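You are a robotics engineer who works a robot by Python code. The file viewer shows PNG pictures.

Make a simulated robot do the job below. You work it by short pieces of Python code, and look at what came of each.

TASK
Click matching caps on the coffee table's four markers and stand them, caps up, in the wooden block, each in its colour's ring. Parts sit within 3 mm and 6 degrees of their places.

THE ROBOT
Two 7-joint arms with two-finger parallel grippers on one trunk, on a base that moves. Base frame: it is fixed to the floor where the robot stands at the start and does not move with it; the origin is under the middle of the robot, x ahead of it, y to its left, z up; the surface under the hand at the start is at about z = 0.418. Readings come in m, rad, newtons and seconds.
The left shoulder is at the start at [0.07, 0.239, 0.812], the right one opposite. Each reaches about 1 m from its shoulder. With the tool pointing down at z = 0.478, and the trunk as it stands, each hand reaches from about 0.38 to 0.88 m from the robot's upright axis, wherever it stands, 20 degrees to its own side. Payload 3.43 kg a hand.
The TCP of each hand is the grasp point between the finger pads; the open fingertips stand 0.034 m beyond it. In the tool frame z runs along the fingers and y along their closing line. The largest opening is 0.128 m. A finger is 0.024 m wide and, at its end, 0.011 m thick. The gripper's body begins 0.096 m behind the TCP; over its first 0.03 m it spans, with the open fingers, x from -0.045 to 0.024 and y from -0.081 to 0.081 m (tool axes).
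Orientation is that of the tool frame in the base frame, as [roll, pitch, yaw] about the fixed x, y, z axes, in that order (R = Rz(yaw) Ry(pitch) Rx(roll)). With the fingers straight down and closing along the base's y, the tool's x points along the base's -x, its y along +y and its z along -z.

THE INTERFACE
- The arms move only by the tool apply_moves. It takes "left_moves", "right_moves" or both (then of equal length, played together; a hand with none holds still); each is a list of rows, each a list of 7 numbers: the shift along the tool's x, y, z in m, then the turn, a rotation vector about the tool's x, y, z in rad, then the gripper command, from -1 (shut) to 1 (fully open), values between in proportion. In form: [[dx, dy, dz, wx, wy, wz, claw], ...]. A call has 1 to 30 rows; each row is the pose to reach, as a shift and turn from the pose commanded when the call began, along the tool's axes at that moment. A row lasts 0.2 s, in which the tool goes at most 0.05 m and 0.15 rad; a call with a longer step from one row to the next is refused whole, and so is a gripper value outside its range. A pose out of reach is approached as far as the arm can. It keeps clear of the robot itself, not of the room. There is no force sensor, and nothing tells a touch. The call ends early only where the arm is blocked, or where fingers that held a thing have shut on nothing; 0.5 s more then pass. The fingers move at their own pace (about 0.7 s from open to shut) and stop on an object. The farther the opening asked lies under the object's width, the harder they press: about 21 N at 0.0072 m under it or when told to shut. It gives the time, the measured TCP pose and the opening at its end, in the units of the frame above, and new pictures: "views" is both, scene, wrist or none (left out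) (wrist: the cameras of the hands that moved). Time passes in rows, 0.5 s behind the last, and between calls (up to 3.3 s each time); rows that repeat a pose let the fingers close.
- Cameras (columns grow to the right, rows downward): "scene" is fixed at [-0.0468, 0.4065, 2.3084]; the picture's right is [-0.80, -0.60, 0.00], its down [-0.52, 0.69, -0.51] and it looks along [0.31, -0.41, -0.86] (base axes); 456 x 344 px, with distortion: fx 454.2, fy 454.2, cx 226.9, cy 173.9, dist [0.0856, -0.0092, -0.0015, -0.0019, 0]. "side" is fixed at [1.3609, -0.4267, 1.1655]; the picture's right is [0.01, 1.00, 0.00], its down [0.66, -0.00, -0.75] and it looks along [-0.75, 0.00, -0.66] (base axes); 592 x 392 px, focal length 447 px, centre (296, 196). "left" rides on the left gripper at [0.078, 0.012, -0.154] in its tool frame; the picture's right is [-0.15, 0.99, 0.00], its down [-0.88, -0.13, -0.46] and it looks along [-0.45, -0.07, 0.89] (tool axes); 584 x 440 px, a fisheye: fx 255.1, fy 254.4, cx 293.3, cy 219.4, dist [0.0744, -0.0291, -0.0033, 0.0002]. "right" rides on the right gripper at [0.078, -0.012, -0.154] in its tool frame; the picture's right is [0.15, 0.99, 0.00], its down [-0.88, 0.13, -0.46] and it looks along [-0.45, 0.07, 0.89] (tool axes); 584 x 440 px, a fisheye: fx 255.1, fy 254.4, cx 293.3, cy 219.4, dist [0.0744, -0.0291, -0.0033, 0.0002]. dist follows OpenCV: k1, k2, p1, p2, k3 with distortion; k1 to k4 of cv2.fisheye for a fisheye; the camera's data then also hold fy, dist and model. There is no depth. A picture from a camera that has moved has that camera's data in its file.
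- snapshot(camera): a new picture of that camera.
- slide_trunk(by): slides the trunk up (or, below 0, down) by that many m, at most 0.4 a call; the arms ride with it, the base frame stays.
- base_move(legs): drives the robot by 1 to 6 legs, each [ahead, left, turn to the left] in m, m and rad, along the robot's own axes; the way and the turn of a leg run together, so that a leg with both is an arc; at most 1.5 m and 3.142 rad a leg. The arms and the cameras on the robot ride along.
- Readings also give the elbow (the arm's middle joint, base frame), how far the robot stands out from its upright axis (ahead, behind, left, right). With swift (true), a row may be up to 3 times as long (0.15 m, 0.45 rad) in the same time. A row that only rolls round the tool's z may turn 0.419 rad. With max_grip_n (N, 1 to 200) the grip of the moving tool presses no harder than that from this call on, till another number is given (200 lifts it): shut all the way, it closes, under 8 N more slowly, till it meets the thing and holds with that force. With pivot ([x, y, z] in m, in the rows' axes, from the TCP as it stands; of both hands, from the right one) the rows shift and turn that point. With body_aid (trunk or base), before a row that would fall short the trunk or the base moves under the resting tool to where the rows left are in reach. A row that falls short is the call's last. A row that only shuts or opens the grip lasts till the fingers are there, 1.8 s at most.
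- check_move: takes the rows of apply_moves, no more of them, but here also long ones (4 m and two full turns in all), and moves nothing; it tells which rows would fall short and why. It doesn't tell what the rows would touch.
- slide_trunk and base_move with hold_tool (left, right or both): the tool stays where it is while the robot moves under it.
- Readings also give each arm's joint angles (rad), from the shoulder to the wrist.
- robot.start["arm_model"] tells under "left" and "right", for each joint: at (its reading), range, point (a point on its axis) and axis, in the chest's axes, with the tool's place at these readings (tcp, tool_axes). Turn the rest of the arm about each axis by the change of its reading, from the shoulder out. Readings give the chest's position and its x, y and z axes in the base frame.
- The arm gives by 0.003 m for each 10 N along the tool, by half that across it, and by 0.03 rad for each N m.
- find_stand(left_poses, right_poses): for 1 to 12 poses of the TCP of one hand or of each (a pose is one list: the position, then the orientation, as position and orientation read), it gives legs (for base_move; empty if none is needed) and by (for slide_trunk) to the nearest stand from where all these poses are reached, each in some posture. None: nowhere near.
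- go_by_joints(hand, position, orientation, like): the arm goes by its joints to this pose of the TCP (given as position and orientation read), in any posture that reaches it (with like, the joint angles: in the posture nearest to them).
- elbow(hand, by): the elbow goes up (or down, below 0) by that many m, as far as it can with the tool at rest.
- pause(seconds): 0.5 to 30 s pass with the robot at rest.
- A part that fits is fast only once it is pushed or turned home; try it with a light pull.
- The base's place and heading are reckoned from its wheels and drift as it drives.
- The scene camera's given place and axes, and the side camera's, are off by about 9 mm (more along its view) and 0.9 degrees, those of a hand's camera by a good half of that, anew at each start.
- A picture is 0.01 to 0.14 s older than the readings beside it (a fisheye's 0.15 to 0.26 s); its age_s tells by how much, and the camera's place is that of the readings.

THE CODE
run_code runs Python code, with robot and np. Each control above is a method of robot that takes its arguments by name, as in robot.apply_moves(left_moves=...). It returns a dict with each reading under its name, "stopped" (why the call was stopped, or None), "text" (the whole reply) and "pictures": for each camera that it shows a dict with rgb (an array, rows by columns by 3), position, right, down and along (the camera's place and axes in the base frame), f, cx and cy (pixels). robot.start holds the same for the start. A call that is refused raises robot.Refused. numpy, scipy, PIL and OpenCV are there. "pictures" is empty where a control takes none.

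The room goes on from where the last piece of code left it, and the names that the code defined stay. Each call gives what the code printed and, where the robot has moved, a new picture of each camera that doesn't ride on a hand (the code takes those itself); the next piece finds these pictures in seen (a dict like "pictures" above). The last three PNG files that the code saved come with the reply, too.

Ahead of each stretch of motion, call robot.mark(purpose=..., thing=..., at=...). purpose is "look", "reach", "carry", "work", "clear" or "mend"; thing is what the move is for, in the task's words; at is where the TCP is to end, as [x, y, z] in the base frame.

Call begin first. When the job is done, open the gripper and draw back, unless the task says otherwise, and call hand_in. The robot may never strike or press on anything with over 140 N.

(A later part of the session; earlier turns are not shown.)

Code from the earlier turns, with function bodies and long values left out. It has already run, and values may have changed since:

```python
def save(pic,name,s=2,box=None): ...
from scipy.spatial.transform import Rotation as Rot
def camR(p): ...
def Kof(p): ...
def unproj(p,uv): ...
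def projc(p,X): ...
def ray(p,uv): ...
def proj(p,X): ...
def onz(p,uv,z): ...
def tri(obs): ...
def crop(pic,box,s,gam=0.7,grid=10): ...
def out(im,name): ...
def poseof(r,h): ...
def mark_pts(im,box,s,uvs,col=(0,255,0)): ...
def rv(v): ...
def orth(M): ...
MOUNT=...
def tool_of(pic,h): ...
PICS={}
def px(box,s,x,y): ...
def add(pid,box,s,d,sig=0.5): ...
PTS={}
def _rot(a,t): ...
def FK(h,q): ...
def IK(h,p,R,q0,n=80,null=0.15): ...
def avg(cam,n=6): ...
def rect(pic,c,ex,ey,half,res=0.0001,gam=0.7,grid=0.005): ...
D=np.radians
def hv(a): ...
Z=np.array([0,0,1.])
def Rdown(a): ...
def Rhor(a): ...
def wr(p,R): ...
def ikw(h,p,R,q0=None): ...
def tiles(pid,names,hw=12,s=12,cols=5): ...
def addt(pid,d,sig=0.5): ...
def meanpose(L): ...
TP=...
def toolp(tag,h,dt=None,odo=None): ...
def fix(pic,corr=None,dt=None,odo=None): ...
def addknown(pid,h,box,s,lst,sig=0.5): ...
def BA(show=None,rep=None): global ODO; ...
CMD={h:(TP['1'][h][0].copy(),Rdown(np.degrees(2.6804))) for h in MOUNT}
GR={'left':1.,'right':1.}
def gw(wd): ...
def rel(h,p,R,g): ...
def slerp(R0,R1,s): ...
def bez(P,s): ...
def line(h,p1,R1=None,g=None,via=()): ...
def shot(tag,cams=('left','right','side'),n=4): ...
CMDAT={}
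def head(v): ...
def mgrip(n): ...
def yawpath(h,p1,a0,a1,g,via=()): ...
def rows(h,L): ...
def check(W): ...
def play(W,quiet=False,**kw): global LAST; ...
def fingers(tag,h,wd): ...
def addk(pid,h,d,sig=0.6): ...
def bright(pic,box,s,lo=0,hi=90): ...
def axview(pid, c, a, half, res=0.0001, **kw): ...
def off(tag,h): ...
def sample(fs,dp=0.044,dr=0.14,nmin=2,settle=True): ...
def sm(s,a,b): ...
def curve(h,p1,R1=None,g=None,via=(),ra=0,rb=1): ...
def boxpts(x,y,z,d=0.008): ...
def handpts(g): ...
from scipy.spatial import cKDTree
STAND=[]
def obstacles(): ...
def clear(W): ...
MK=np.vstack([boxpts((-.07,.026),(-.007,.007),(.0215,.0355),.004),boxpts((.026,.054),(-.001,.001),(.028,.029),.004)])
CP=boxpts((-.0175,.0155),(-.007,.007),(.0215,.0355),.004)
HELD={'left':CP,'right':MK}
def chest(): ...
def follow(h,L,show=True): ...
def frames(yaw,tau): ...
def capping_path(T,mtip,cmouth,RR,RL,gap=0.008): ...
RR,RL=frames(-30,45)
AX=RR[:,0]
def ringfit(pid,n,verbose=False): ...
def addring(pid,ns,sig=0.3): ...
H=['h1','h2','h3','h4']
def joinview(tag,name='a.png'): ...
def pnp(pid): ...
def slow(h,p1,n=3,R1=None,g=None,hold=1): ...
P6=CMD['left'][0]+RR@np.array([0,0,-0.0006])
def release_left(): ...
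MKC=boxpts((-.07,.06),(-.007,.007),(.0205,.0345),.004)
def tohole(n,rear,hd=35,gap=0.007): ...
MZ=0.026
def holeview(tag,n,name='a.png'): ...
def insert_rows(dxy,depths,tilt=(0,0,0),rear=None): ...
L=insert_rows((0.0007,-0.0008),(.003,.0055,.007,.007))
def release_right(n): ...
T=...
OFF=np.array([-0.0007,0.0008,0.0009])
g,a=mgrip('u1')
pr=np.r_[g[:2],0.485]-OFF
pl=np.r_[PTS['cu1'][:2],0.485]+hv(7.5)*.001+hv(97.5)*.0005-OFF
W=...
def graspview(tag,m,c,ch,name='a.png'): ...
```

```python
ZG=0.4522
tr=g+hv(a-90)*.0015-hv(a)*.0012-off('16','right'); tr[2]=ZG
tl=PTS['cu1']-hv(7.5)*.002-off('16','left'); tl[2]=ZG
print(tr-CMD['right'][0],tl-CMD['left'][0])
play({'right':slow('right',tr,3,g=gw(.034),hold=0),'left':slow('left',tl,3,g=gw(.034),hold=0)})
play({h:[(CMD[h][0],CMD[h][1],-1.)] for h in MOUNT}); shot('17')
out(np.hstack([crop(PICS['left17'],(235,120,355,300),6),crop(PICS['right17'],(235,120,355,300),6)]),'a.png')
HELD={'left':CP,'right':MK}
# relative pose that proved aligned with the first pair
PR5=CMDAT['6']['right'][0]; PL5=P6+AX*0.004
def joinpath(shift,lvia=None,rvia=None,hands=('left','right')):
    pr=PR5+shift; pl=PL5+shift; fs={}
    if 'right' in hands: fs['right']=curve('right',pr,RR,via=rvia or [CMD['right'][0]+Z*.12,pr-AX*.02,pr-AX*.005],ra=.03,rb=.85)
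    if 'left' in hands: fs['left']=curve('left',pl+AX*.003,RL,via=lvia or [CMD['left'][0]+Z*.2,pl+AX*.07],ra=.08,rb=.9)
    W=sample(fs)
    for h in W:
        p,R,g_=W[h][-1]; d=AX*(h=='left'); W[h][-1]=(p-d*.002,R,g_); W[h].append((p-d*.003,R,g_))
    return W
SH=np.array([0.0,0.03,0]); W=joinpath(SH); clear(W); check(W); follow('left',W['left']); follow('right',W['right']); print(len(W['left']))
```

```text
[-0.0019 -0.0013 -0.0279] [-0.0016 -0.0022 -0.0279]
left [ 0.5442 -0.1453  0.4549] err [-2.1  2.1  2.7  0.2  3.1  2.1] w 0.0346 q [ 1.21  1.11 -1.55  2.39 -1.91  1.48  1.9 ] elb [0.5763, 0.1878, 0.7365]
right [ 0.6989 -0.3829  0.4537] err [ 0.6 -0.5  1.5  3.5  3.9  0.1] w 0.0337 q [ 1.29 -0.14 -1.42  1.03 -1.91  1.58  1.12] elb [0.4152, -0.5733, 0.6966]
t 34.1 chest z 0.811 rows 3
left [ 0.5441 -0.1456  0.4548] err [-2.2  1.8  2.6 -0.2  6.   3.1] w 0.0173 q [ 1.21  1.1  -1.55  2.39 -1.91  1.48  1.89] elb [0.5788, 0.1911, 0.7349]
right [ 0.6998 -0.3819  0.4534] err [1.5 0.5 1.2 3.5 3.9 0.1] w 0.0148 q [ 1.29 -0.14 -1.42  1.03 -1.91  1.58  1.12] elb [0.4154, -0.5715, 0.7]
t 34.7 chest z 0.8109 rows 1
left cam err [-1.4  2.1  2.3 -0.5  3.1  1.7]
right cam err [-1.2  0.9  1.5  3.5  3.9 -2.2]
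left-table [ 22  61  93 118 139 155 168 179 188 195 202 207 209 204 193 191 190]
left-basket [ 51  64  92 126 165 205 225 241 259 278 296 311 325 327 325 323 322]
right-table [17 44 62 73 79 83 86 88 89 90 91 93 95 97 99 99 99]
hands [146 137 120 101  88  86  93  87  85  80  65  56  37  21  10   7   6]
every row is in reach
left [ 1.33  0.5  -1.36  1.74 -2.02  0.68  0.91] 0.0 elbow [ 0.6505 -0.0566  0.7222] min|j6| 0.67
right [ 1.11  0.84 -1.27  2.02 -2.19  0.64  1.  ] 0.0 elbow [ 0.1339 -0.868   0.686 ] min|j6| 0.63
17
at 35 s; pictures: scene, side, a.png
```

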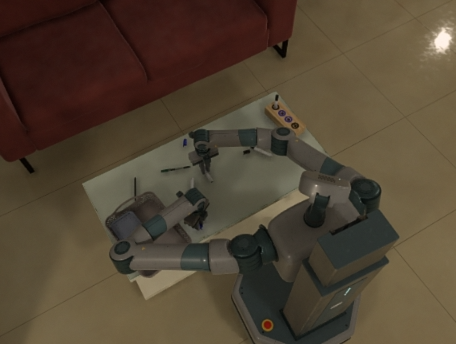

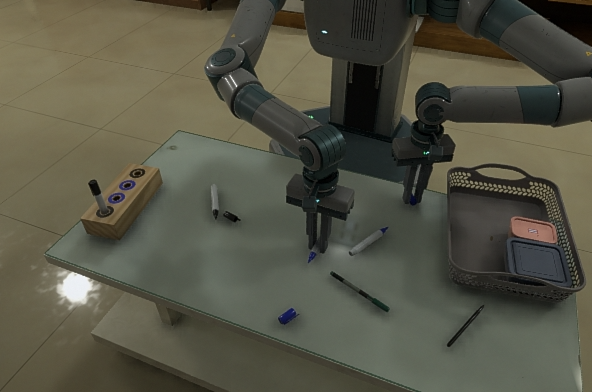

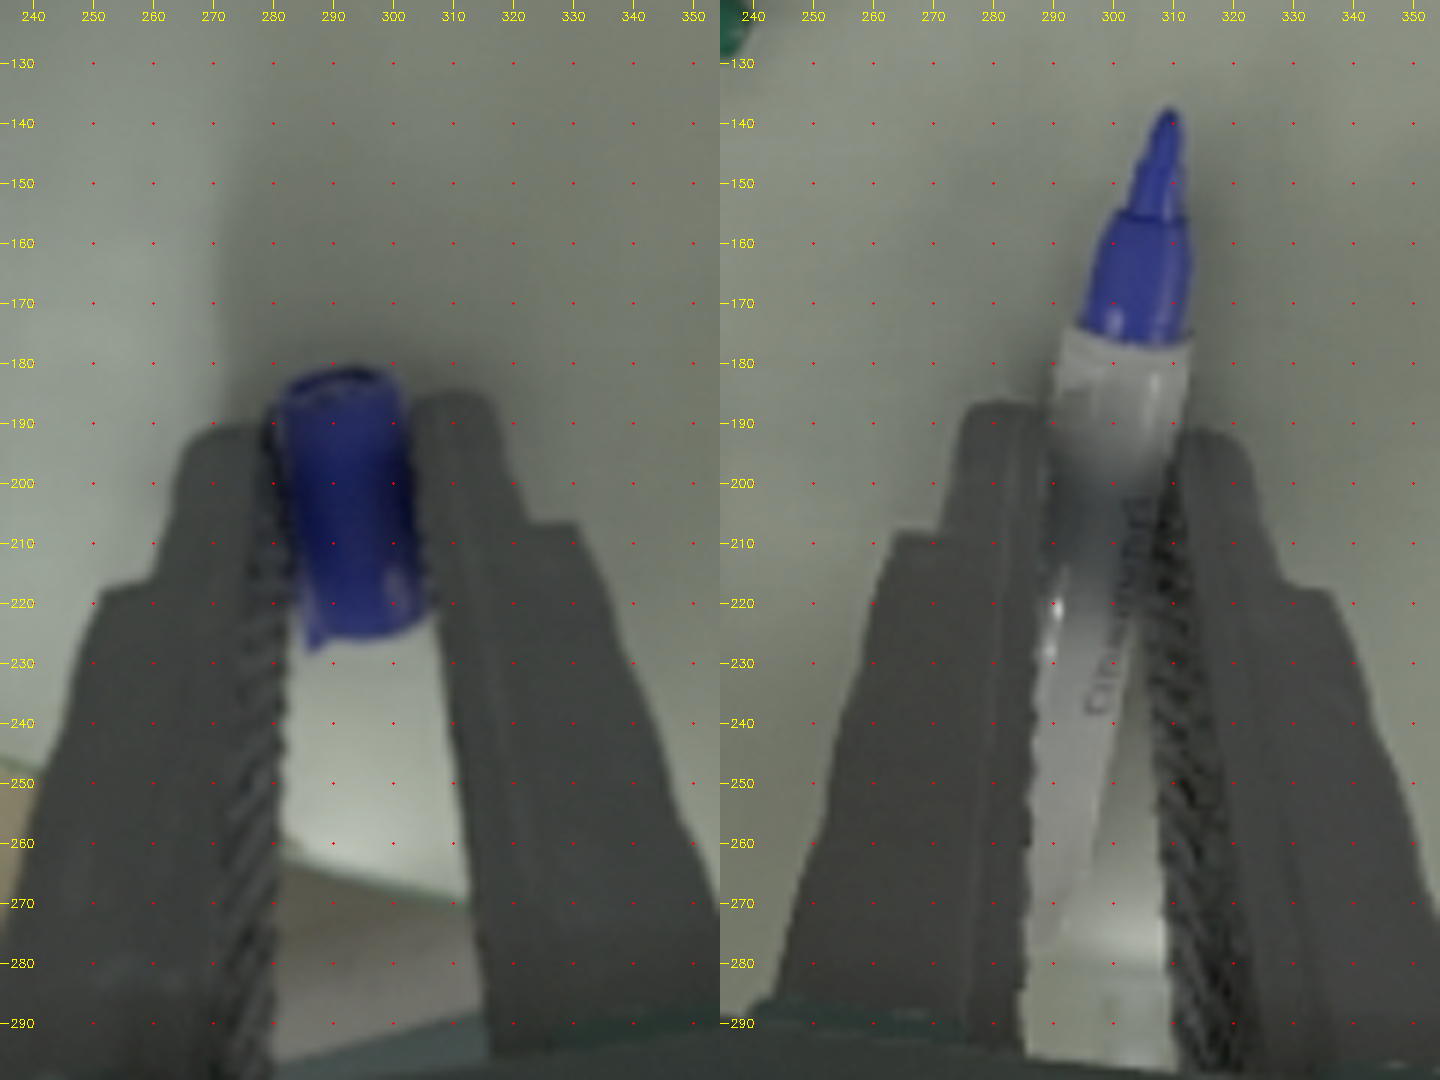

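```python
def early(f,e): return lambda s:f(np.sin(min(s/e,1)*np.pi/2))
def joinpath(shift,lvia=None,rvia=None,hands=('left','right'),dl=np.zeros(3),RLx=None):
    pr=PR5+shift; pl=PL5+shift+dl; fs={}
    if 'right' in hands:
        f=curve('right',pr,RR,via=rvia or [CMD['right'][0]+Z*.13,pr-AX*.02],ra=.03,rb=.95); fs['right']=early(f,.95) if len(hands)>1 else f
    if 'left' in hands: fs['left']=curve('left',pl+AX*.003,RL if RLx is None else RLx,via=lvia or [CMD['left'][0]+Z*.2,pl+AX*.08],ra=.08,rb=.9)
    W=sample(fs)
    if 'left' in hands:
        for h in W:
            p,R,g_=W[h][-1]; d=AX*(h=='left'); W[h][-1]=(p-d*.002,R,g_); W[h].append((p-d*.003,R,g_))
    return W
W=joinpath(SH,dl=-RL[:,2]*0.002-AX*0.002); clear(W)
if check(W):
    robot.mark(purpose='carry',thing='blue cap to the tip of the first blue marker',at=W['left'][-1][0].tolist())
    play(W); shot('18'); joinview('18')
```

```text
left-table [ 22  62  94 117 136 152 167 179 189 197 204 209 212 205 193 190 190]
left-basket [ 51  65  92 122 156 194 222 239 257 276 296 311 327 327 323 321 321]
right-table [22 55 72 80 84 87 89 90 92 93 95 96 98 99 99 99 99]
hands [146 133 119 112 117 129 142 141 125 106  86  66  44  20   8   5   4]
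every row is in reach
left [ 0.6688 -0.5932  0.6427] err [-0.2  0.5  1.9 -0.5  0.8 -1.2] w 0.0173 q [ 1.29  0.51 -1.3   1.76 -2.03  0.71  0.9 ] elb [0.6453, -0.0525, 0.7135]
right [ 0.604  -0.6011  0.5868] err [-0.5  0.1  0.7  0.6  3.6  0.3] w 0.0148 q [ 1.01  0.81 -1.12  2.04 -2.17  0.74  0.93] elb [0.1354, -0.8597, 0.6591]
t 39.1 chest z 0.8114 rows 17
left cam err [-1.8 -0.4  1.6 -3.7  0.7  2.3]
right cam err [-0.5  0.2  1.5  1.1  0.5  0.1]
right picture right in right-tool axes [-0.      0.9968 -0.0803]
left picture right in right-tool axes [ 0.      0.0721 -0.9974]
at 39 s; pictures: scene, side, a.png
```

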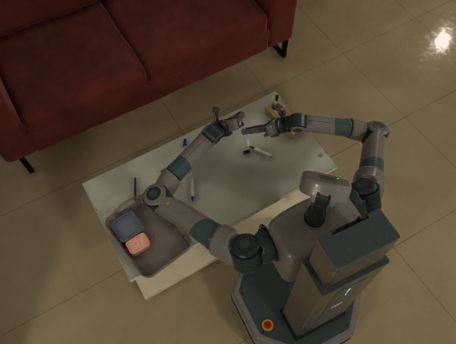

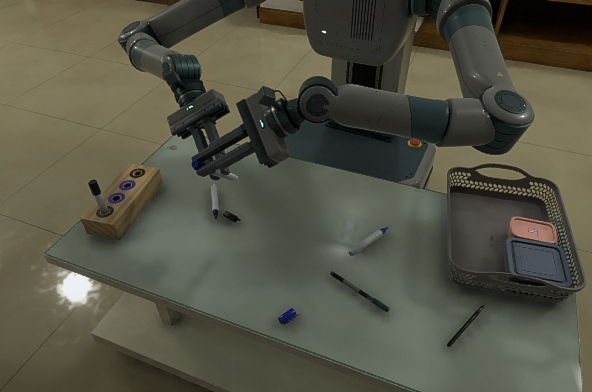

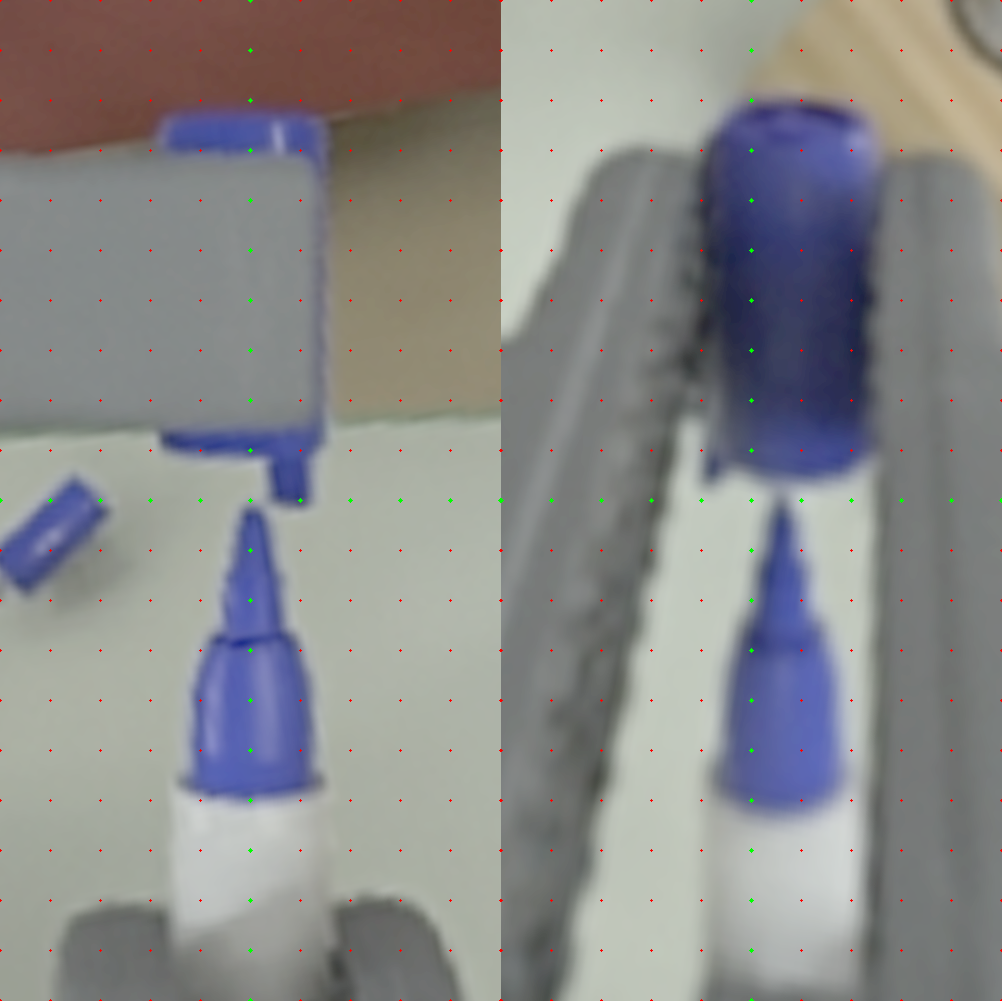

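```python
def loads(tags):
    for t in tags: print(t,'give mm',[round(float((TP[t][h][0]-CMDAT[t][h][0])@AX)*1000,1) for h in MOUNT],'tilt',[round(float(Rot.from_matrix(CMDAT[t][h][1].T@TP[t][h][1]).as_rotvec()[1])*1000,1) for h in MOUNT])
def press(dy,dz,n0,thing):
    global PJ,N0
    N0=n0; PJ=CMD['left'][0]+RR@np.array([0,dy,dz]); R=CMD['left'][1]
    robot.mark(purpose='work',thing=thing,at=(PJ-AX*n0).tolist())
    play({'left':[(PJ-AX*d,R,-1.) for d in(.003,.008,.014,n0-.013,n0-.008,n0-.004,n0-.001,n0+.002,n0+.005,n0+.0067,n0+.0067)]})
def pull():
    R=CMD['left'][1]; play({'left':[(PJ-AX*d,R,-1.) for d in(N0+.002,N0-.0015,N0-.0024,N0-.0024)]})
press(.00115,.0018,.0329,'click the blue cap on the first blue marker'); shot('19'); joinview('19'); loads(['18','19'])
```

```text
left [ 0.6481 -0.5798  0.6165] err [ 1.8  0.3  5.2 -6.1 -1.8  4.2] w 0.0173 q [ 1.23  0.54 -1.31  1.84 -2.15  0.71  0.98] elb [0.6374, -0.0399, 0.6927]
right [ 0.6029 -0.5982  0.5861] err [-1.6  3.   0.  -1.7  8.3  9.1] w 0.0148 q [ 1.01  0.81 -1.12  2.04 -2.17  0.74  0.92] elb [0.1354, -0.8597, 0.6591]
t 41.3 chest z 0.8117 rows 11
left cam err [-0.2  1.4  4.6 -7.7 -2.9  5.7]
right cam err [-2.1  3.1 -1.1 -0.5  7.4  4.7]
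right picture right in right-tool axes [ 0.      0.9968 -0.0803]
left picture right in right-tool axes [ 0.      0.071  -0.9975]
18 give mm [0.6, 0.4] tilt [1.7, -1.8]
19 give mm [3.7, -2.6] tilt [8.7, -10.3]
at 41 s; pictures: scene, side, a.png
```

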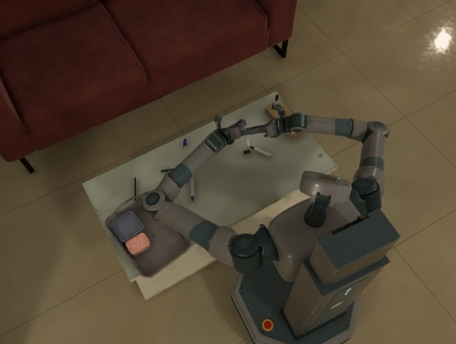

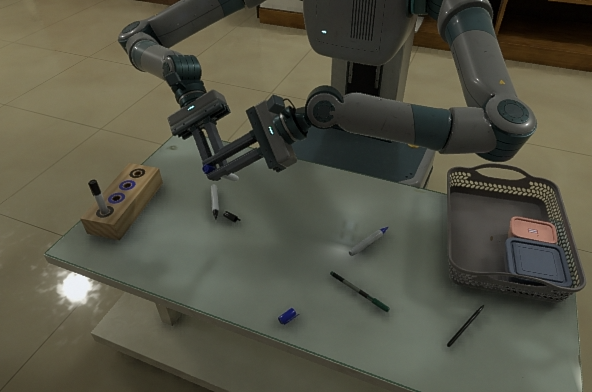

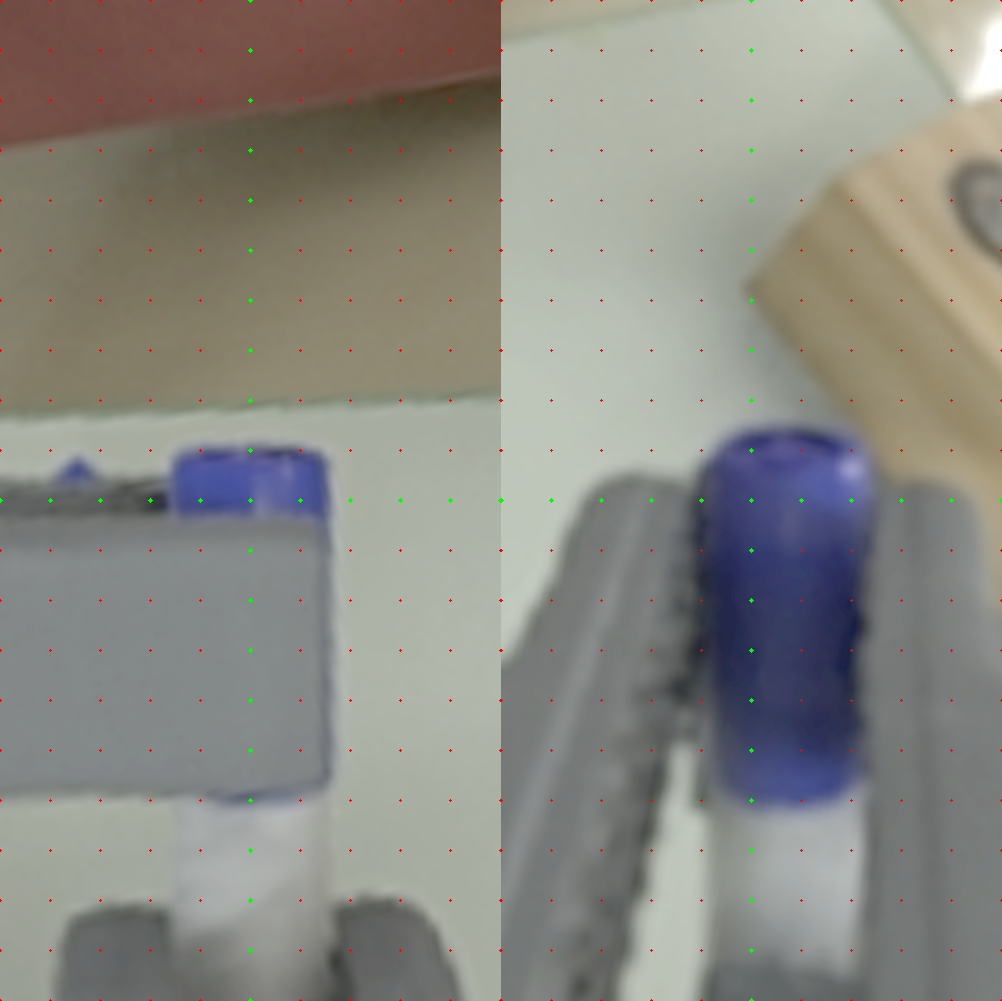

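```python
pull(); shot('20'); joinview('20'); loads(['18','19','20'])
```

```text
left [ 0.6506 -0.5823  0.6206] err [-1.2  1.   2.9  0.7  0.1  0.2] w 0.0173 q [ 1.25  0.53 -1.31  1.83 -2.12  0.71  0.95] elb [0.641, -0.0413, 0.7013]
right [ 0.6052 -0.6     0.5879] err [ 0.7  1.2  1.8 -0.3  6.4  0.2] w 0.0148 q [ 1.01  0.81 -1.12  2.03 -2.17  0.74  0.93] elb [0.1343, -0.861, 0.6554]
t 42.2 chest z 0.8117 rows 4
left cam err [-2.9  1.4 -0.6  1.   1.9 -0.8]
right cam err [ 0.   1.   2.2  0.3  2.3 -2. ]
right picture right in right-tool axes [ 0.      0.9968 -0.0803]
left picture right in right-tool axes [ 0.      0.0704 -0.9975]
18 give mm [0.6, 0.4] tilt [1.7, -1.8]
19 give mm [3.7, -2.6] tilt [8.7, -10.3]
20 give mm [-0.9, 1.2] tilt [-1.2, -3.3]
at 42 s; pictures: scene, side, a.png
```

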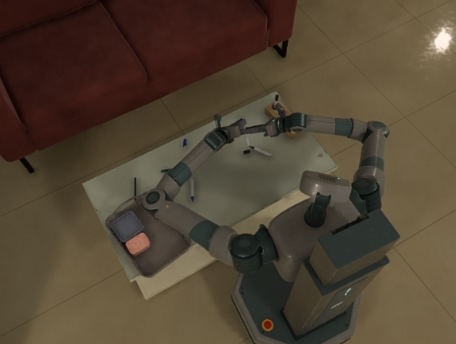

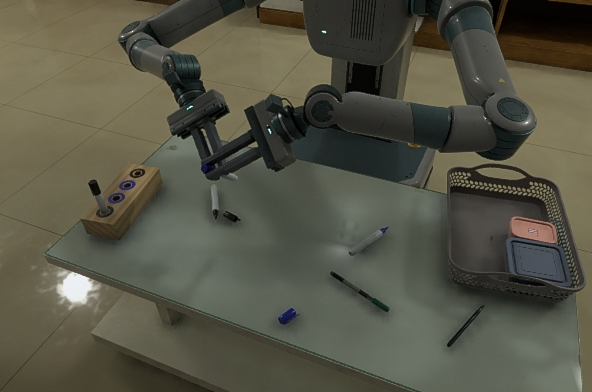

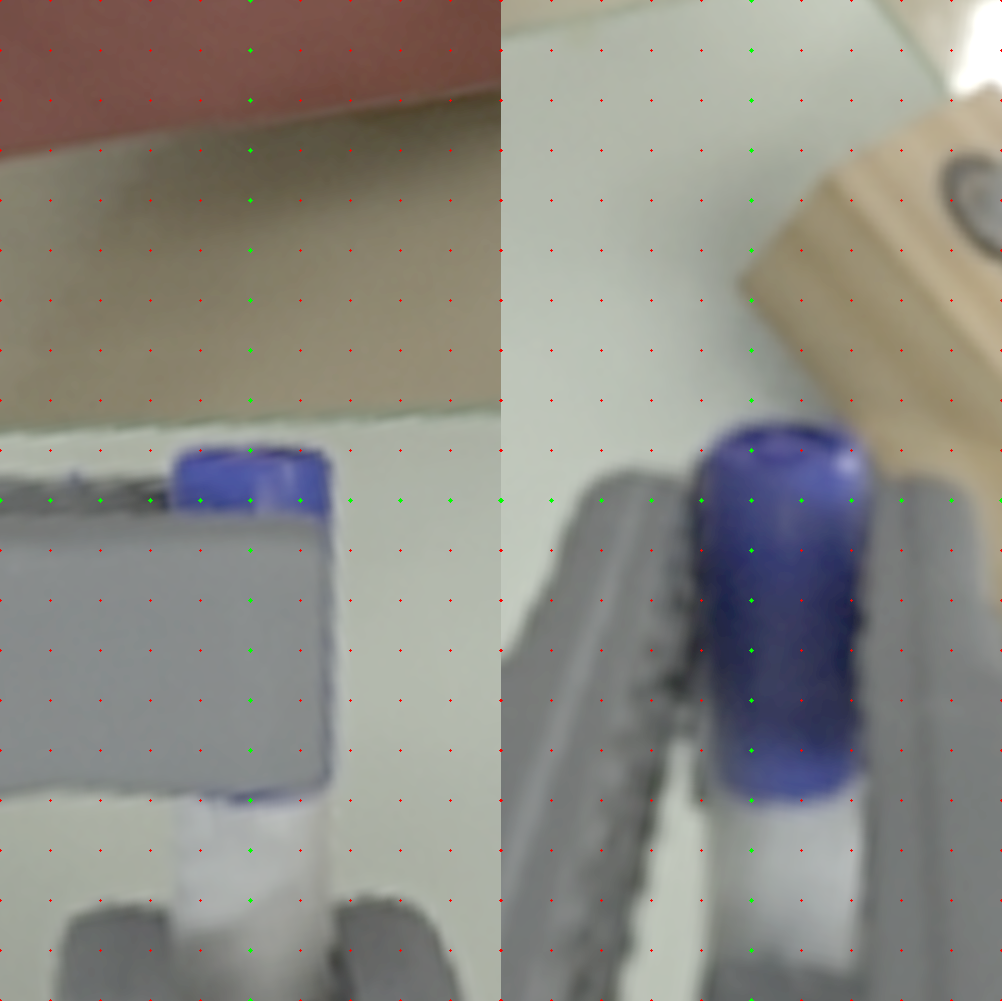

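```python
p14,R14=CMDAT['14']['right']; HOFF=p14+R14@np.array([-.07,0,MZ])-PTS['h4']; print(HOFF); HOFF[2]=-0.0005
def tohole(n,rear,gap=0.007):
    R=R14; p=PTS[n]+HOFF+Z*(gap+.002)-R@rear; p0,R0=CMD['right']
    W=sample({'right':curve('right',p,R,via=[p0+np.array([-.03,-.08,.0]),p+Z*.05],ra=0,rb=.9)}); W['right'].append((p-Z*.002,R,-1.))
    return W
release_left(); HELD['right']=MKC
REAR=np.array([-.0717,0,MZ]); W=tohole('h3',REAR); clear(W)
if check(W):
    robot.mark(purpose='carry',thing='first blue marker to the far blue ring of the block',at=(W['right'][-1][0]-Z*.047).tolist())
    play(W); shot('21'); holeview('21','h3')
```

```text
[ 0.0007 -0.0018 -0.0425]
left [ 0.6528 -0.5475  0.6492] err [-1.6  0.5  1.9  3.4  1.9 -1.4] w 0.0495 q [ 1.28  0.61 -1.28  1.91 -2.05  0.74  0.94] elb [0.6434, -0.0109, 0.7182]
right [ 0.6034 -0.6015  0.5868] err [-1.1 -0.3  0.7  1.7  4.1  1. ] w 0.0148 q [ 1.01  0.81 -1.12  2.04 -2.17  0.74  0.93] elb [0.1293, -0.8583, 0.655]
t 44.0 chest z 0.8117 rows 5
right-table [100  98  97  95  94  92  88  75  61  60  58]
right-block [134 113 104  98  70  49  39  25  11  10   8]
right-h4 [154 128 110 103  81  59  37  20  21  21  21]
hands [ 42  69  97 126 154 183 212 246 256 256 256]
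every row is in reach
left [ 0.6529 -0.5478  0.6489] err [-1.5  0.2  1.6  3.4  1.9 -1.4] w 0.0495 q [ 1.28  0.61 -1.28  1.9  -2.05  0.74  0.94] elb [0.6458, -0.0088, 0.7133]
right [ 0.5604 -0.8649  0.5446] err [-0.7  1.1  0.6  3.3  3.  -0.5] w 0.0148 q [ 0.61  0.75 -0.43  1.14 -0.74  1.08 -1.56] elb [0.0777, -0.8233, 0.5633]
t 46.7 chest z 0.8115 rows 11
left cam err [-2.2 -0.8  0.8  0.9  2.9 -1.3]
right cam err [-0.3  0.5  1.1  4.7 -0.3 -2. ]
right picture right [ 0.5052 -0.863   0.    ]
left picture right [-0.971   0.2392  0.    ]
side picture right [-0.4742  0.8804  0.    ]
at 47 s; pictures: scene, side, a.png
```

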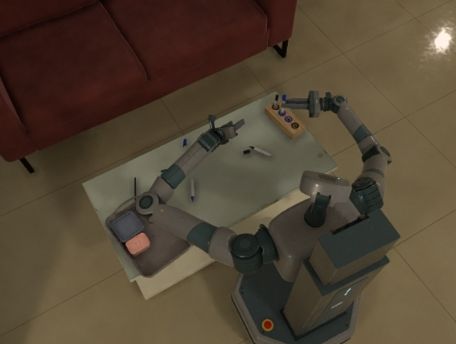

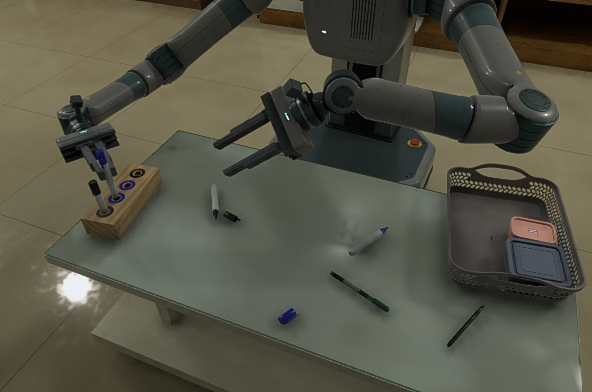

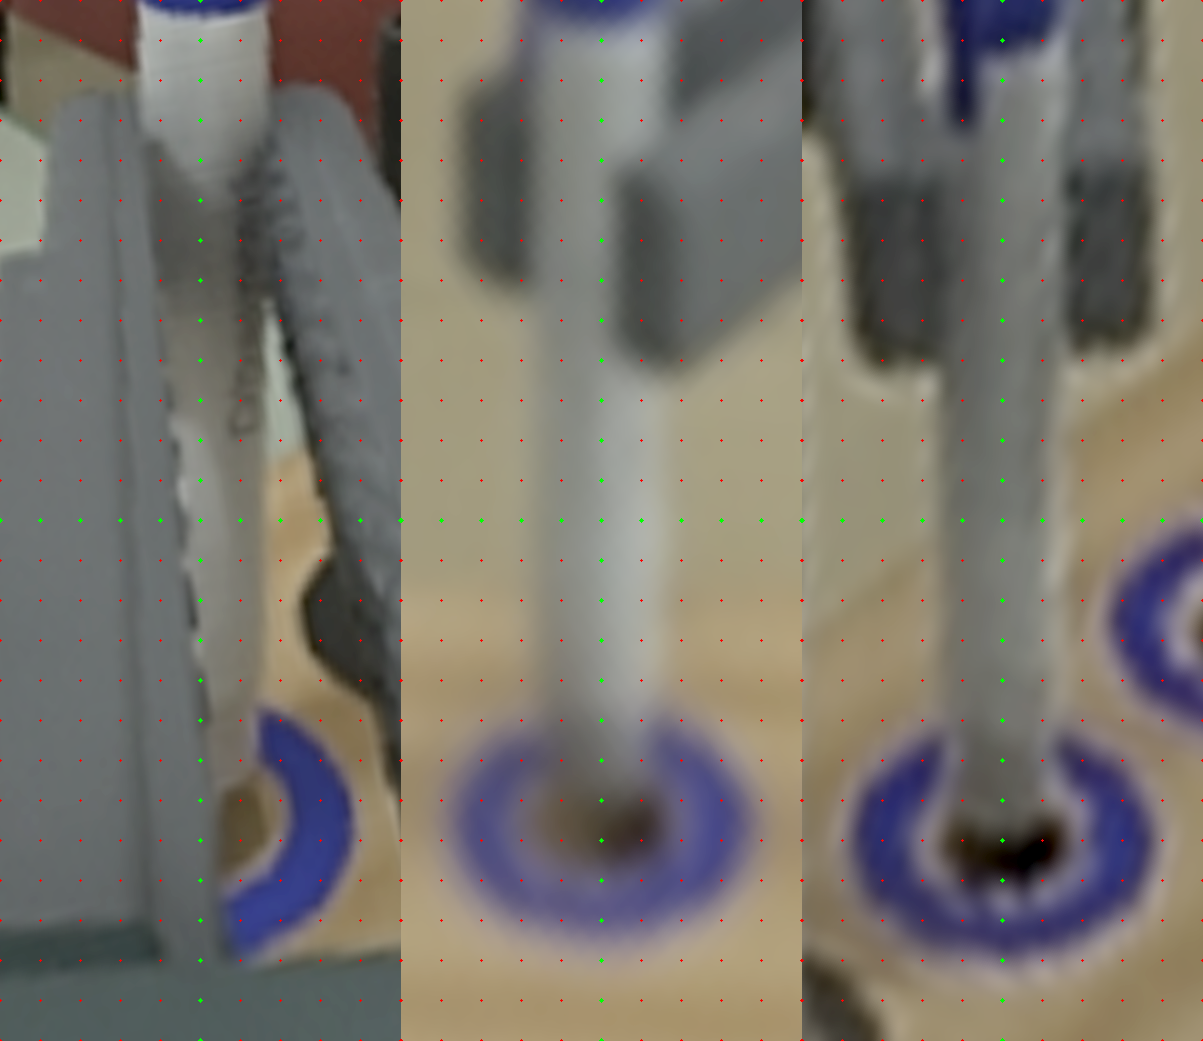

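```python
DEP=(.003,.008,.014,.022,.030,.038,.044,.047,.048)
play({'right':insert_rows((0.0,-0.0002),DEP,rear=REAR)}); shot('22'); holeview('22','h3')
```

```text
left [ 0.6527 -0.5476  0.6494] err [-1.7  0.4  2.1  3.4  1.9 -1.4] w 0.0495 q [ 1.28  0.61 -1.28  1.9  -2.05  0.74  0.94] elb [0.6419, -0.0054, 0.7164]
right [ 0.56   -0.8643  0.4968] err [-1.1  1.9  0.8  3.7  0.6 -3.5] w 0.0148 q [ 0.6   0.7  -0.42  1.02 -0.74  1.14 -1.66] elb [0.0906, -0.8114, 0.5511]
t 48.8 chest z 0.8116 rows 9
left cam err [-2.4 -0.6  1.2  0.4  2.6 -1.3]
right cam err [-1.2  1.   2.5  6.1 -1.   0.1]
right picture right [ 0.5014 -0.8652  0.    ]
left picture right [-0.9711  0.2386  0.    ]
side picture right [-0.4742  0.8804  0.    ]
at 49 s; pictures: scene, side, a.png
```

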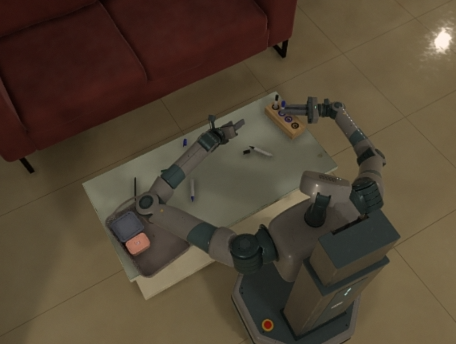

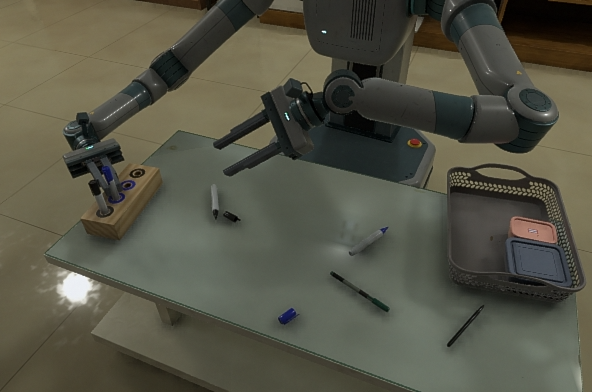

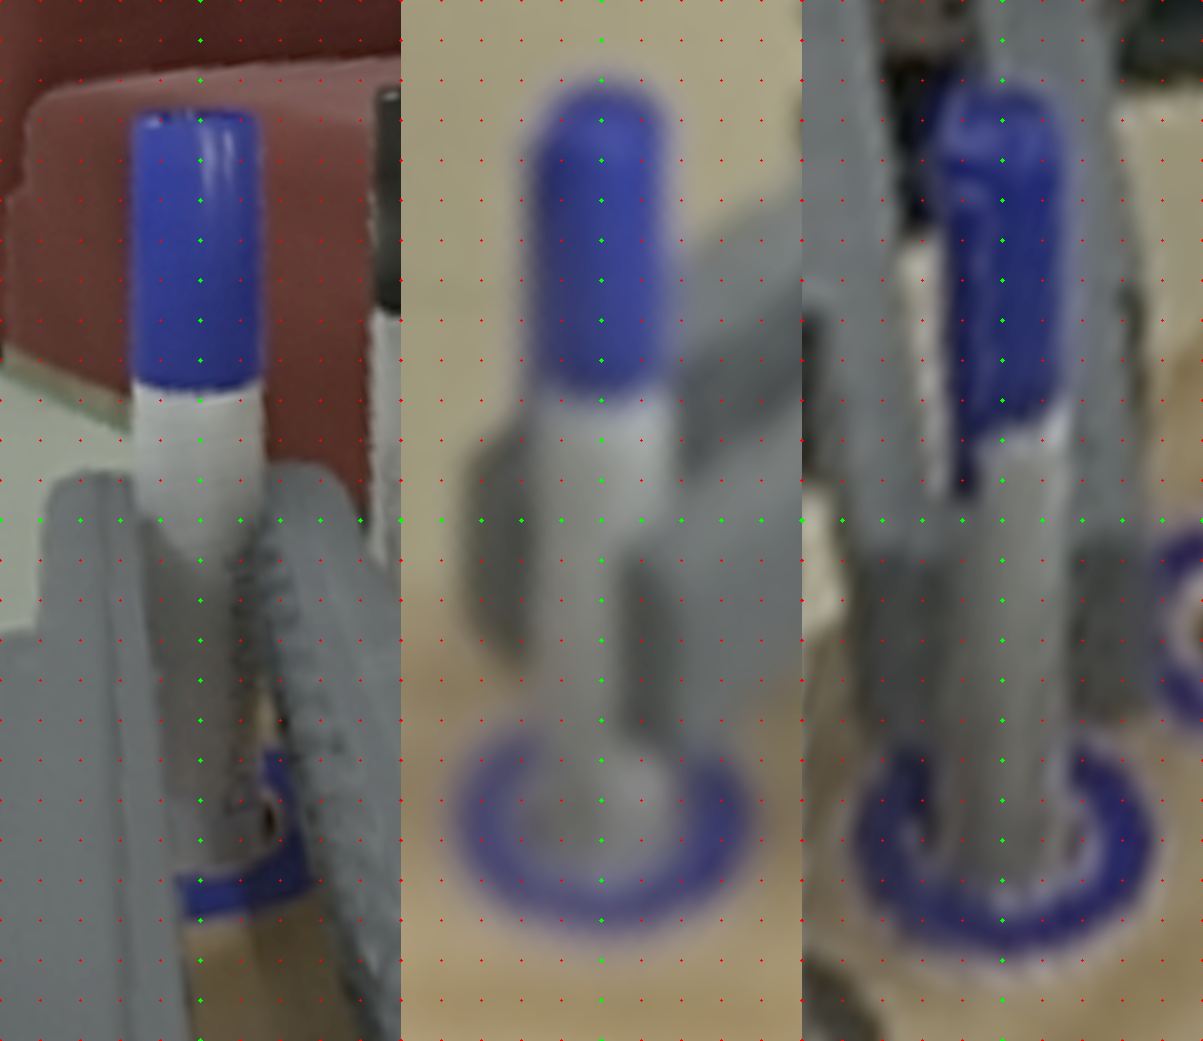

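```python
release_right('h3')
def armclear(W):
    n=len(next(iter(W.values()))); b,Rc=chest(); A={}
    for h in MOUNT:
        L=W[h] if h in W else [(*CMD[h],GR[h])]*n; Q=follow(h,L,h in W); A[h]=[]
        for q,(p,R,g) in zip(Q,L):
            P=FK(h,q)[2]@Rc.T+b; t=np.linspace(0,1,25)[:,None]
            A[h].append((np.vstack([P[1]+(P[3]-P[1])*t,P[3]+(P[5]-P[3])*t]),p+handpts(g)@R.T))
    d=lambda a,c:cKDTree(a).query(c)[0].min()
    print('arms',np.array([min(d(l[0],r[0])-.12,d(l[0],r[1])-.06,d(l[1],r[0])-.06)*1000 for l,r in zip(A['left'],A['right'])]).round().astype(int))
def soft_end(W,hs):
    for h in W:
        p,R,g_=W[h][-1]; d=Z*(h in hs); W[h][-1]=(p-d*.003,R,g_); W[h].append((p-d*.004,R,g_))
    return W
g,a=mgrip('u2'); pr=np.r_[g[:2],0.485]-OFF; print(g,a)
RCU2=Rdown(-51)@rv([0,D(8),0]); print(RCU2[:,2])
pl=np.array([0.82,-0.06,0.62])
W=soft_end(sample({'right':curve('right',pr,Rdown(a),gw(.04),via=[CMD['right'][0]+np.array([-.07,0,.16]),pr+np.array([0,0,.15])],ra=.1,rb=.9),
          'left':early(curve('left',pl,RCU2,gw(.04),via=[np.array([.72,-.3,.68])],ra=0,rb=1),1.0)}),['right'])
clear(W); check(W); armclear(W); print(len(W['left']))
```

```text
left [ 0.6531 -0.5478  0.6488] err [-1.3  0.2  1.5  3.4  1.9 -1.4] w 0.0495 q [ 1.28  0.61 -1.28  1.9  -2.05  0.74  0.94] elb [0.6454, -0.0113, 0.7125]
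right [ 0.5195 -0.8936  0.5448] err [-0.7  1.2 -1.2  5.7  2.9 -0.5] w 0.0338 q [ 0.57  0.81 -0.38  1.12 -0.7   1.15 -1.58] elb [0.0492, -0.832, 0.5709]
t 50.7 chest z 0.8115 rows 5
[ 0.6761 -0.2594  0.4243] 130.16300659084683
[ 0.0876 -0.1082 -0.9903]
right-table [ 97 119 137 155 172 187 191 189 185 181 176 171 166 160 153 146 136 124 108  86  52  35  31  30]
right-h3 [ 38  34  32  40  61  84 100 111 128 150 177 207 238 273 309 345 380 419 458 492 513 516 515 515]
every row is in reach
left [ 1.63  1.19 -1.53  1.64 -1.55  1.52  0.03] 0.0 elbow [0.5702 0.2123 0.8232] min|j6| 0.73
right [ 1.45 -0.33 -1.69  1.01 -1.63  1.44 -1.38] 0.0 elbow [ 0.4415 -0.4989  0.7607] min|j6| 0.97
arms [359 359 359 359 359 359 359 359 359 359 359 359 359 359 329 297 264 214 168 132 113 111 111 111]
24
at 51 s; pictures: scene, side
```

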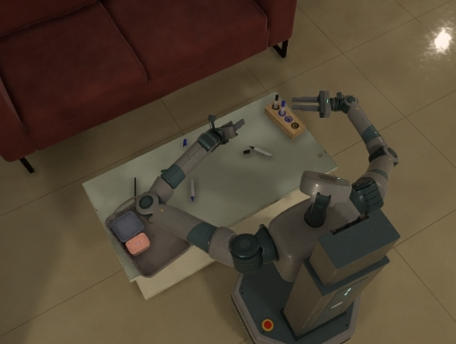

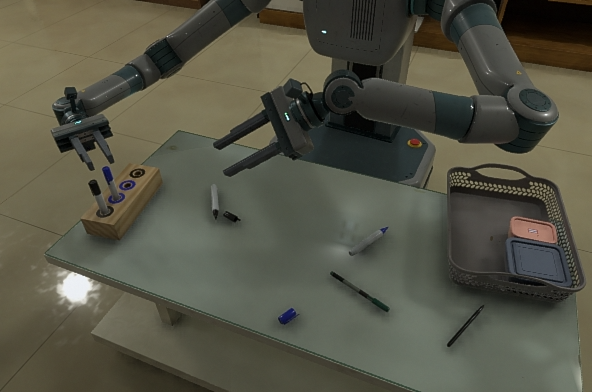

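```python
pl=np.array([0.84,-0.09,0.61])
W=soft_end(sample({'right':curve('right',pr,Rdown(a),gw(.04),via=[CMD['right'][0]+np.array([-.07,0,.16]),pr+np.array([0,0,.15])],ra=.03,rb=.92),
          'left':early(curve('left',pl,RCU2,gw(.04),via=[np.array([.72,-.3,.67])],ra=0,rb=1),1.0)}),['right'])
clear(W); armclear(W)
if check({'right':W['right']+[(np.r_[pr[:2],.452],Rdown(a),-1)],'left':W['left']+W['left'][-1:]}):
    robot.mark(purpose='reach',thing='second blue marker',at=[float(pr[0]),float(pr[1]),0.453])
    play(W); shot('23'); graspview('23','u2','cu2',-51)
```

```text
right-table [ 97 120 141 161 180 187 187 185 182 178 174 168 162 155 147 137 124 108  86  52  35  31  30]
right-h3 [ 38  34  32  41  64  86 108 115 134 162 194 226 263 302 341 379 419 457 491 513 516 515 515]
left [ 1.62  1.11 -1.55  1.57 -1.56  1.49  0.03] 0.0 elbow [0.5904 0.1834 0.8218] min|j6| 0.73
right [ 1.45 -0.33 -1.68  1.01 -1.63  1.45 -1.38] 0.0 elbow [ 0.4414 -0.4989  0.7599] min|j6| 1.07
arms [359 359 359 359 359 359 359 359 359 359 359 359 359 323 287 251 202 157 121 102 100 100 100]
every row is in reach
left [ 0.8406 -0.09    0.6128] err [ 0.6  0.   2.8 -0.4  3.   0.8] w 0.0395 q [ 1.56  1.11 -1.45  1.57 -1.58  1.54  0.04] elb [0.5878, 0.1831, 0.8141]
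right [ 0.6753 -0.2583  0.4813] err [-1.5  1.9  1.2  1.8 -0.6 -2.8] w 0.0399 q [ 1.36 -0.32 -1.53  1.03 -1.8   1.56 -1.38] elb [0.4362, -0.5021, 0.7294]
t 56.4 chest z 0.8117 rows 23
left cam err [-0.9  0.3  1.6 -2.1  1.5  2.1]
right cam err [-1.3  2.1  1.6  2.3  0.2 -2. ]
at 56 s; pictures: scene, side, a.png
```

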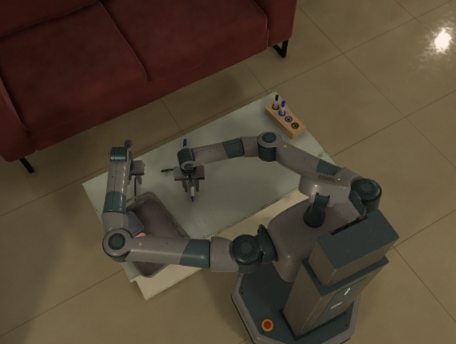

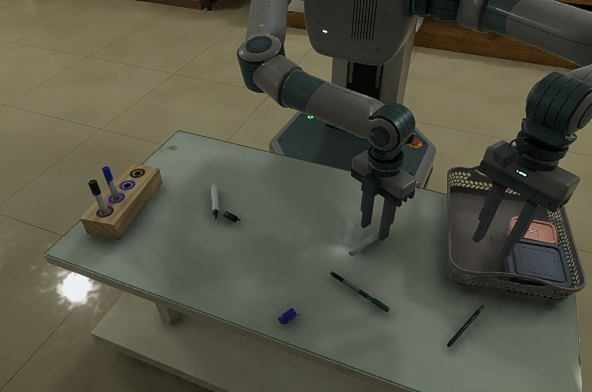

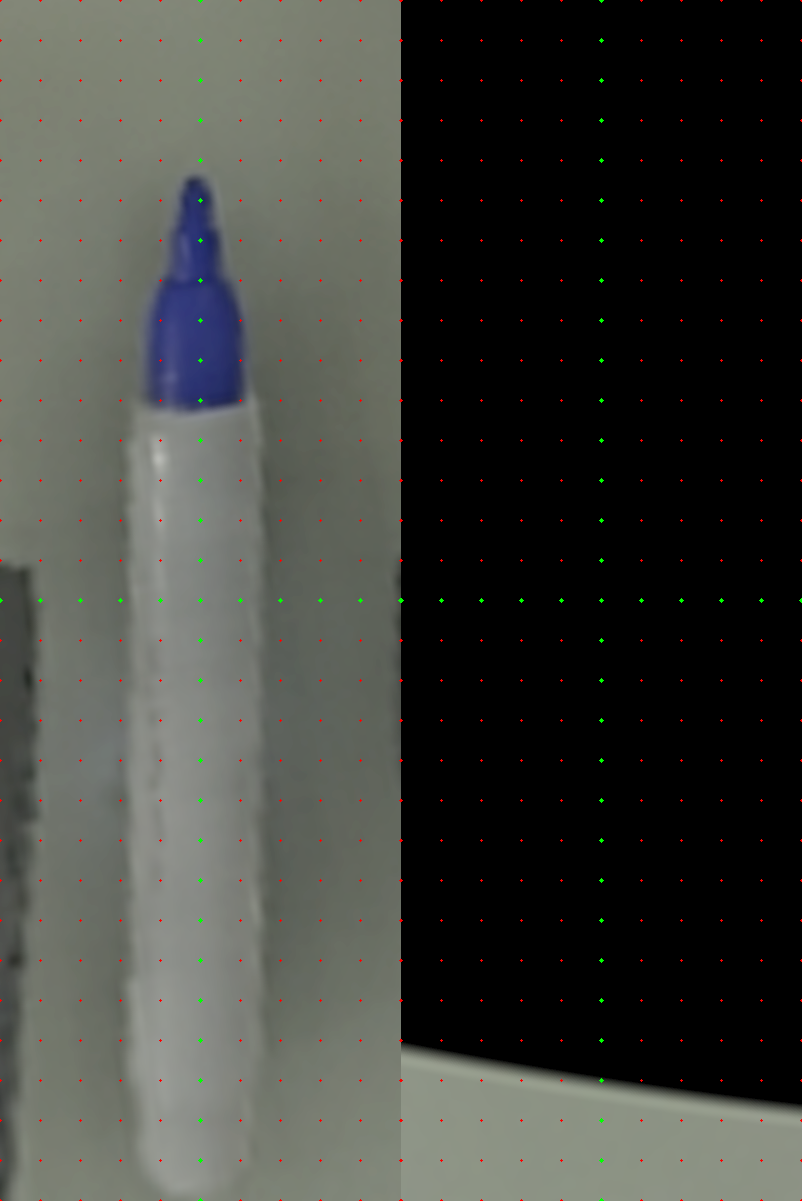

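```python
tr=g-hv(a-90)*.0006-hv(a)*.0015-off('23','right'); tr[2]=ZG
play({'right':slow('right',tr,3,g=gw(.034),hold=0)},quiet=True)
play({'right':[(*CMD['right'],-1.)]}); shot('24'); HELD['right']=MK
out(crop(PICS['right24'],(235,120,355,300),6),'a.png')
def late(f,b): return lambda s:f(np.clip((s-b)/(1-b),0,1))
def cu2plan(tilt):
    R=Rdown(-51)@rv([0,D(tilt),0]); tl=np.r_[PTS['cu2'][:2],0.426]+hv(39)*.0007-R@np.array([0.001,0,0.0287])-np.array([-.0007,.0008,.0015])
    pl=tl+Z*.033; pr=PR5+SH
    W=soft_end(sample({'right':early(curve('right',pr,RR,via=[CMD['right'][0]+Z*.13,pr+np.array([0,.08,-.01])],ra=.02,rb=1),1.),
          'left':late(curve('left',pl,R,via=[pl+np.array([-.02,.05,.12])]),.15)}),['left'])
    return R,tl,W
for tilt in(5,8,11):
    R,tl,W=cu2plan(tilt); print('---',tilt,len(W['left'])); check({'left':W['left']+[(tl,R,-1)],'right':W['right']+W['right'][-1:]}); clear(W); armclear(W)
```

```text
left [ 0.8407 -0.09    0.6128] err [ 0.7  0.   2.8 -0.4  3.   0.8] w 0.0395 q [ 1.56  1.11 -1.45  1.57 -1.58  1.54  0.04] elb [0.5878, 0.1831, 0.8141]
right [ 0.6775 -0.2612  0.4528] err [-0.6  1.7  0.6 -0.3  1.9  0.2] w 0.0149 q [ 1.33 -0.33 -1.56  1.   -1.82  1.52 -1.4 ] elb [0.4351, -0.4958, 0.7177]
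t 57.8 chest z 0.8116 rows 1
left cam err [-0.7  0.2  1.6 -2.3  1.4  2. ]
right cam err [-1.9  0.8  2.1  2.2  4.5 -3.4]
--- 5 24
every row is in reach
left-table [159 159 159 158 158 157 156 155 153 152 150 148 145 142 139 134 129 121 107  83  51  36  32  31]
right-table [22 48 59 66 70 73 75 76 77 78 80 81 82 83 84 86 88 91 95 98 99 99 99 99]
left [ 1.46  0.21 -1.63  0.66 -1.58  1.35  0.03] 0.0 elbow [ 0.6333 -0.1848  0.7622] min|j6| 1.35
right [ 0.94  0.79 -1.03  2.02 -2.15  0.77  0.86] 0.0 elbow [ 0.1301 -0.85    0.6381] min|j6| 0.77
arms [104 131 161 178 192 199 205 211 220 232 245 261 274 284 295 307 303 297 288 271 249 240 238 237]
--- 8 24
every row is in reach
left-table [159 159 159 158 158 157 156 155 153 152 150 148 145 142 139 134 128 120 107  82  50  35  31  30]
right-table [22 48 59 66 70 73 75 76 77 78 80 81 82 83 84 86 88 91 95 98 99 99 99 99]
left [ 1.46  0.27 -1.63  0.78 -1.6   1.3   0.09] 0.0 elbow [ 0.6409 -0.16    0.7611] min|j6| 1.3
right [ 0.94  0.79 -1.03  2.02 -2.15  0.77  0.86] 0.0 elbow [ 0.1301 -0.85    0.6381] min|j6| 0.77
arms [104 131 161 178 192 199 205 211 220 232 246 261 274 284 295 307 303 297 288 270 248 239 238 237]
--- 11 24
every row is in reach
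left-table [159 159 159 158 158 157 156 155 153 151 150 147 145 142 138 134 128 120 106  82  50  35  31  30]
right-table [22 48 59 66 70 73 75 76 77 78 80 81 82 83 84 86 88 91 95 98 99 99 99 99]
left [ 1.45  0.32 -1.62  0.88 -1.64  1.25  0.15] 0.0 elbow [ 0.646  -0.1388  0.7592] min|j6| 1.25
right [ 0.94  0.79 -1.03  2.02 -2.15  0.77  0.86] 0.0 elbow [ 0.1301 -0.85    0.6381] min|j6| 0.77
arms [104 131 161 178 192 199 205 211 221 232 246 262 274 285 296 307 303 297 288 270 247 238 236 236]
at 58 s; pictures: scene, side, a.png
```

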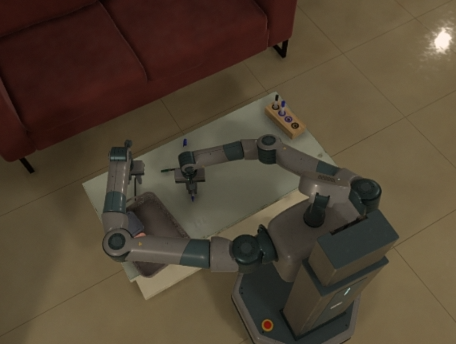

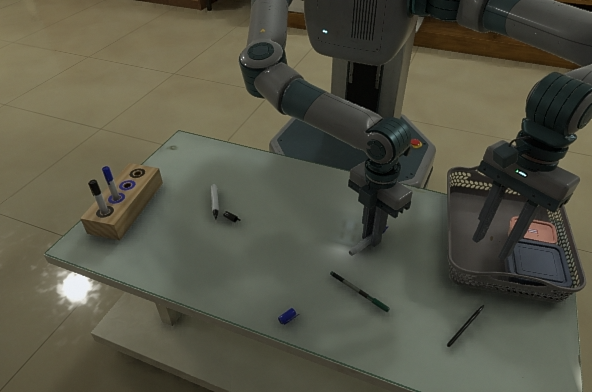

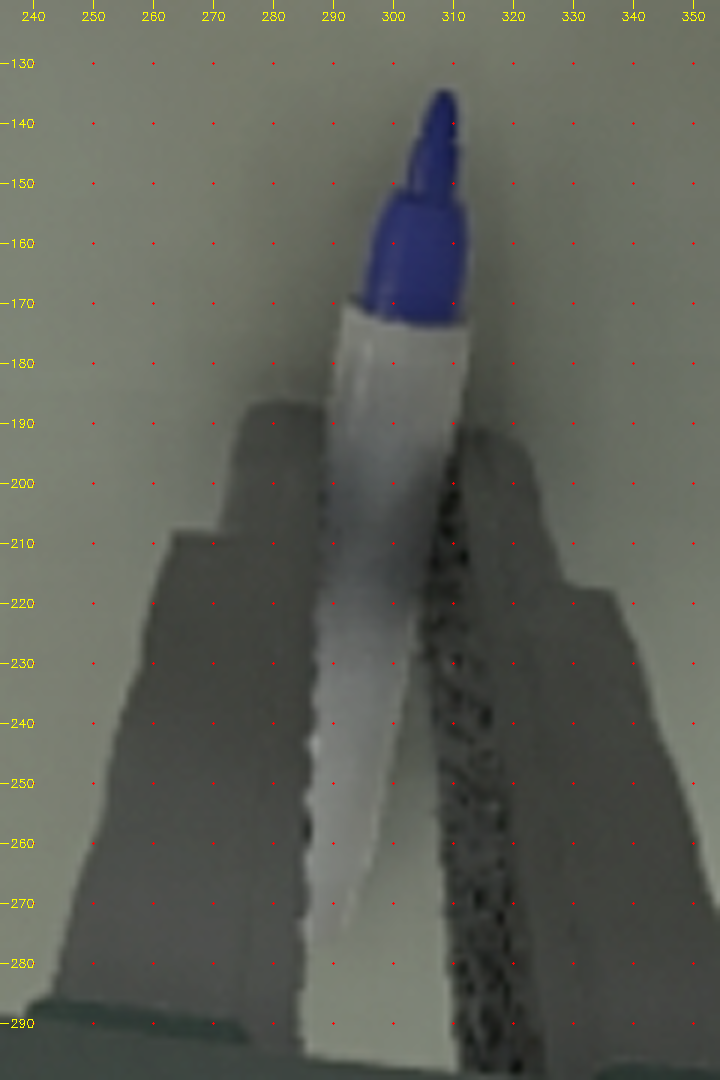

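```python
R2,tl,W=cu2plan(5)
robot.mark(purpose='reach',thing='second blue cap (left hand), while the right hand brings its marker',at=tl.tolist())
play(W); shot('25'); graspview('25',None,'cu2',-51)
```

```text
left [ 0.8751 -0.445   0.4832] err [-0.1  0.5  1.2  4.3  1.5  2.3] w 0.0395 q [ 1.44  0.22 -1.53  0.69 -1.67  1.39  0.04] elb [0.6327, -0.1802, 0.7552]
right [ 0.6046 -0.6013  0.5878] err [ 0.1 -0.1  1.7  2.3  3.7  5.7] w 0.0149 q [ 0.74  0.66 -0.71  2.03 -2.14  1.    0.7 ] elb [0.1323, -0.8126, 0.57]
t 63.5 chest z 0.8123 rows 24
left cam err [-0.7 -0.   0.4  2.4 -1.1  1. ]
right cam err [-1.1  0.4  1.2  1.8  1.4  1.1]
at 63 s; pictures: scene, side, a.png
```

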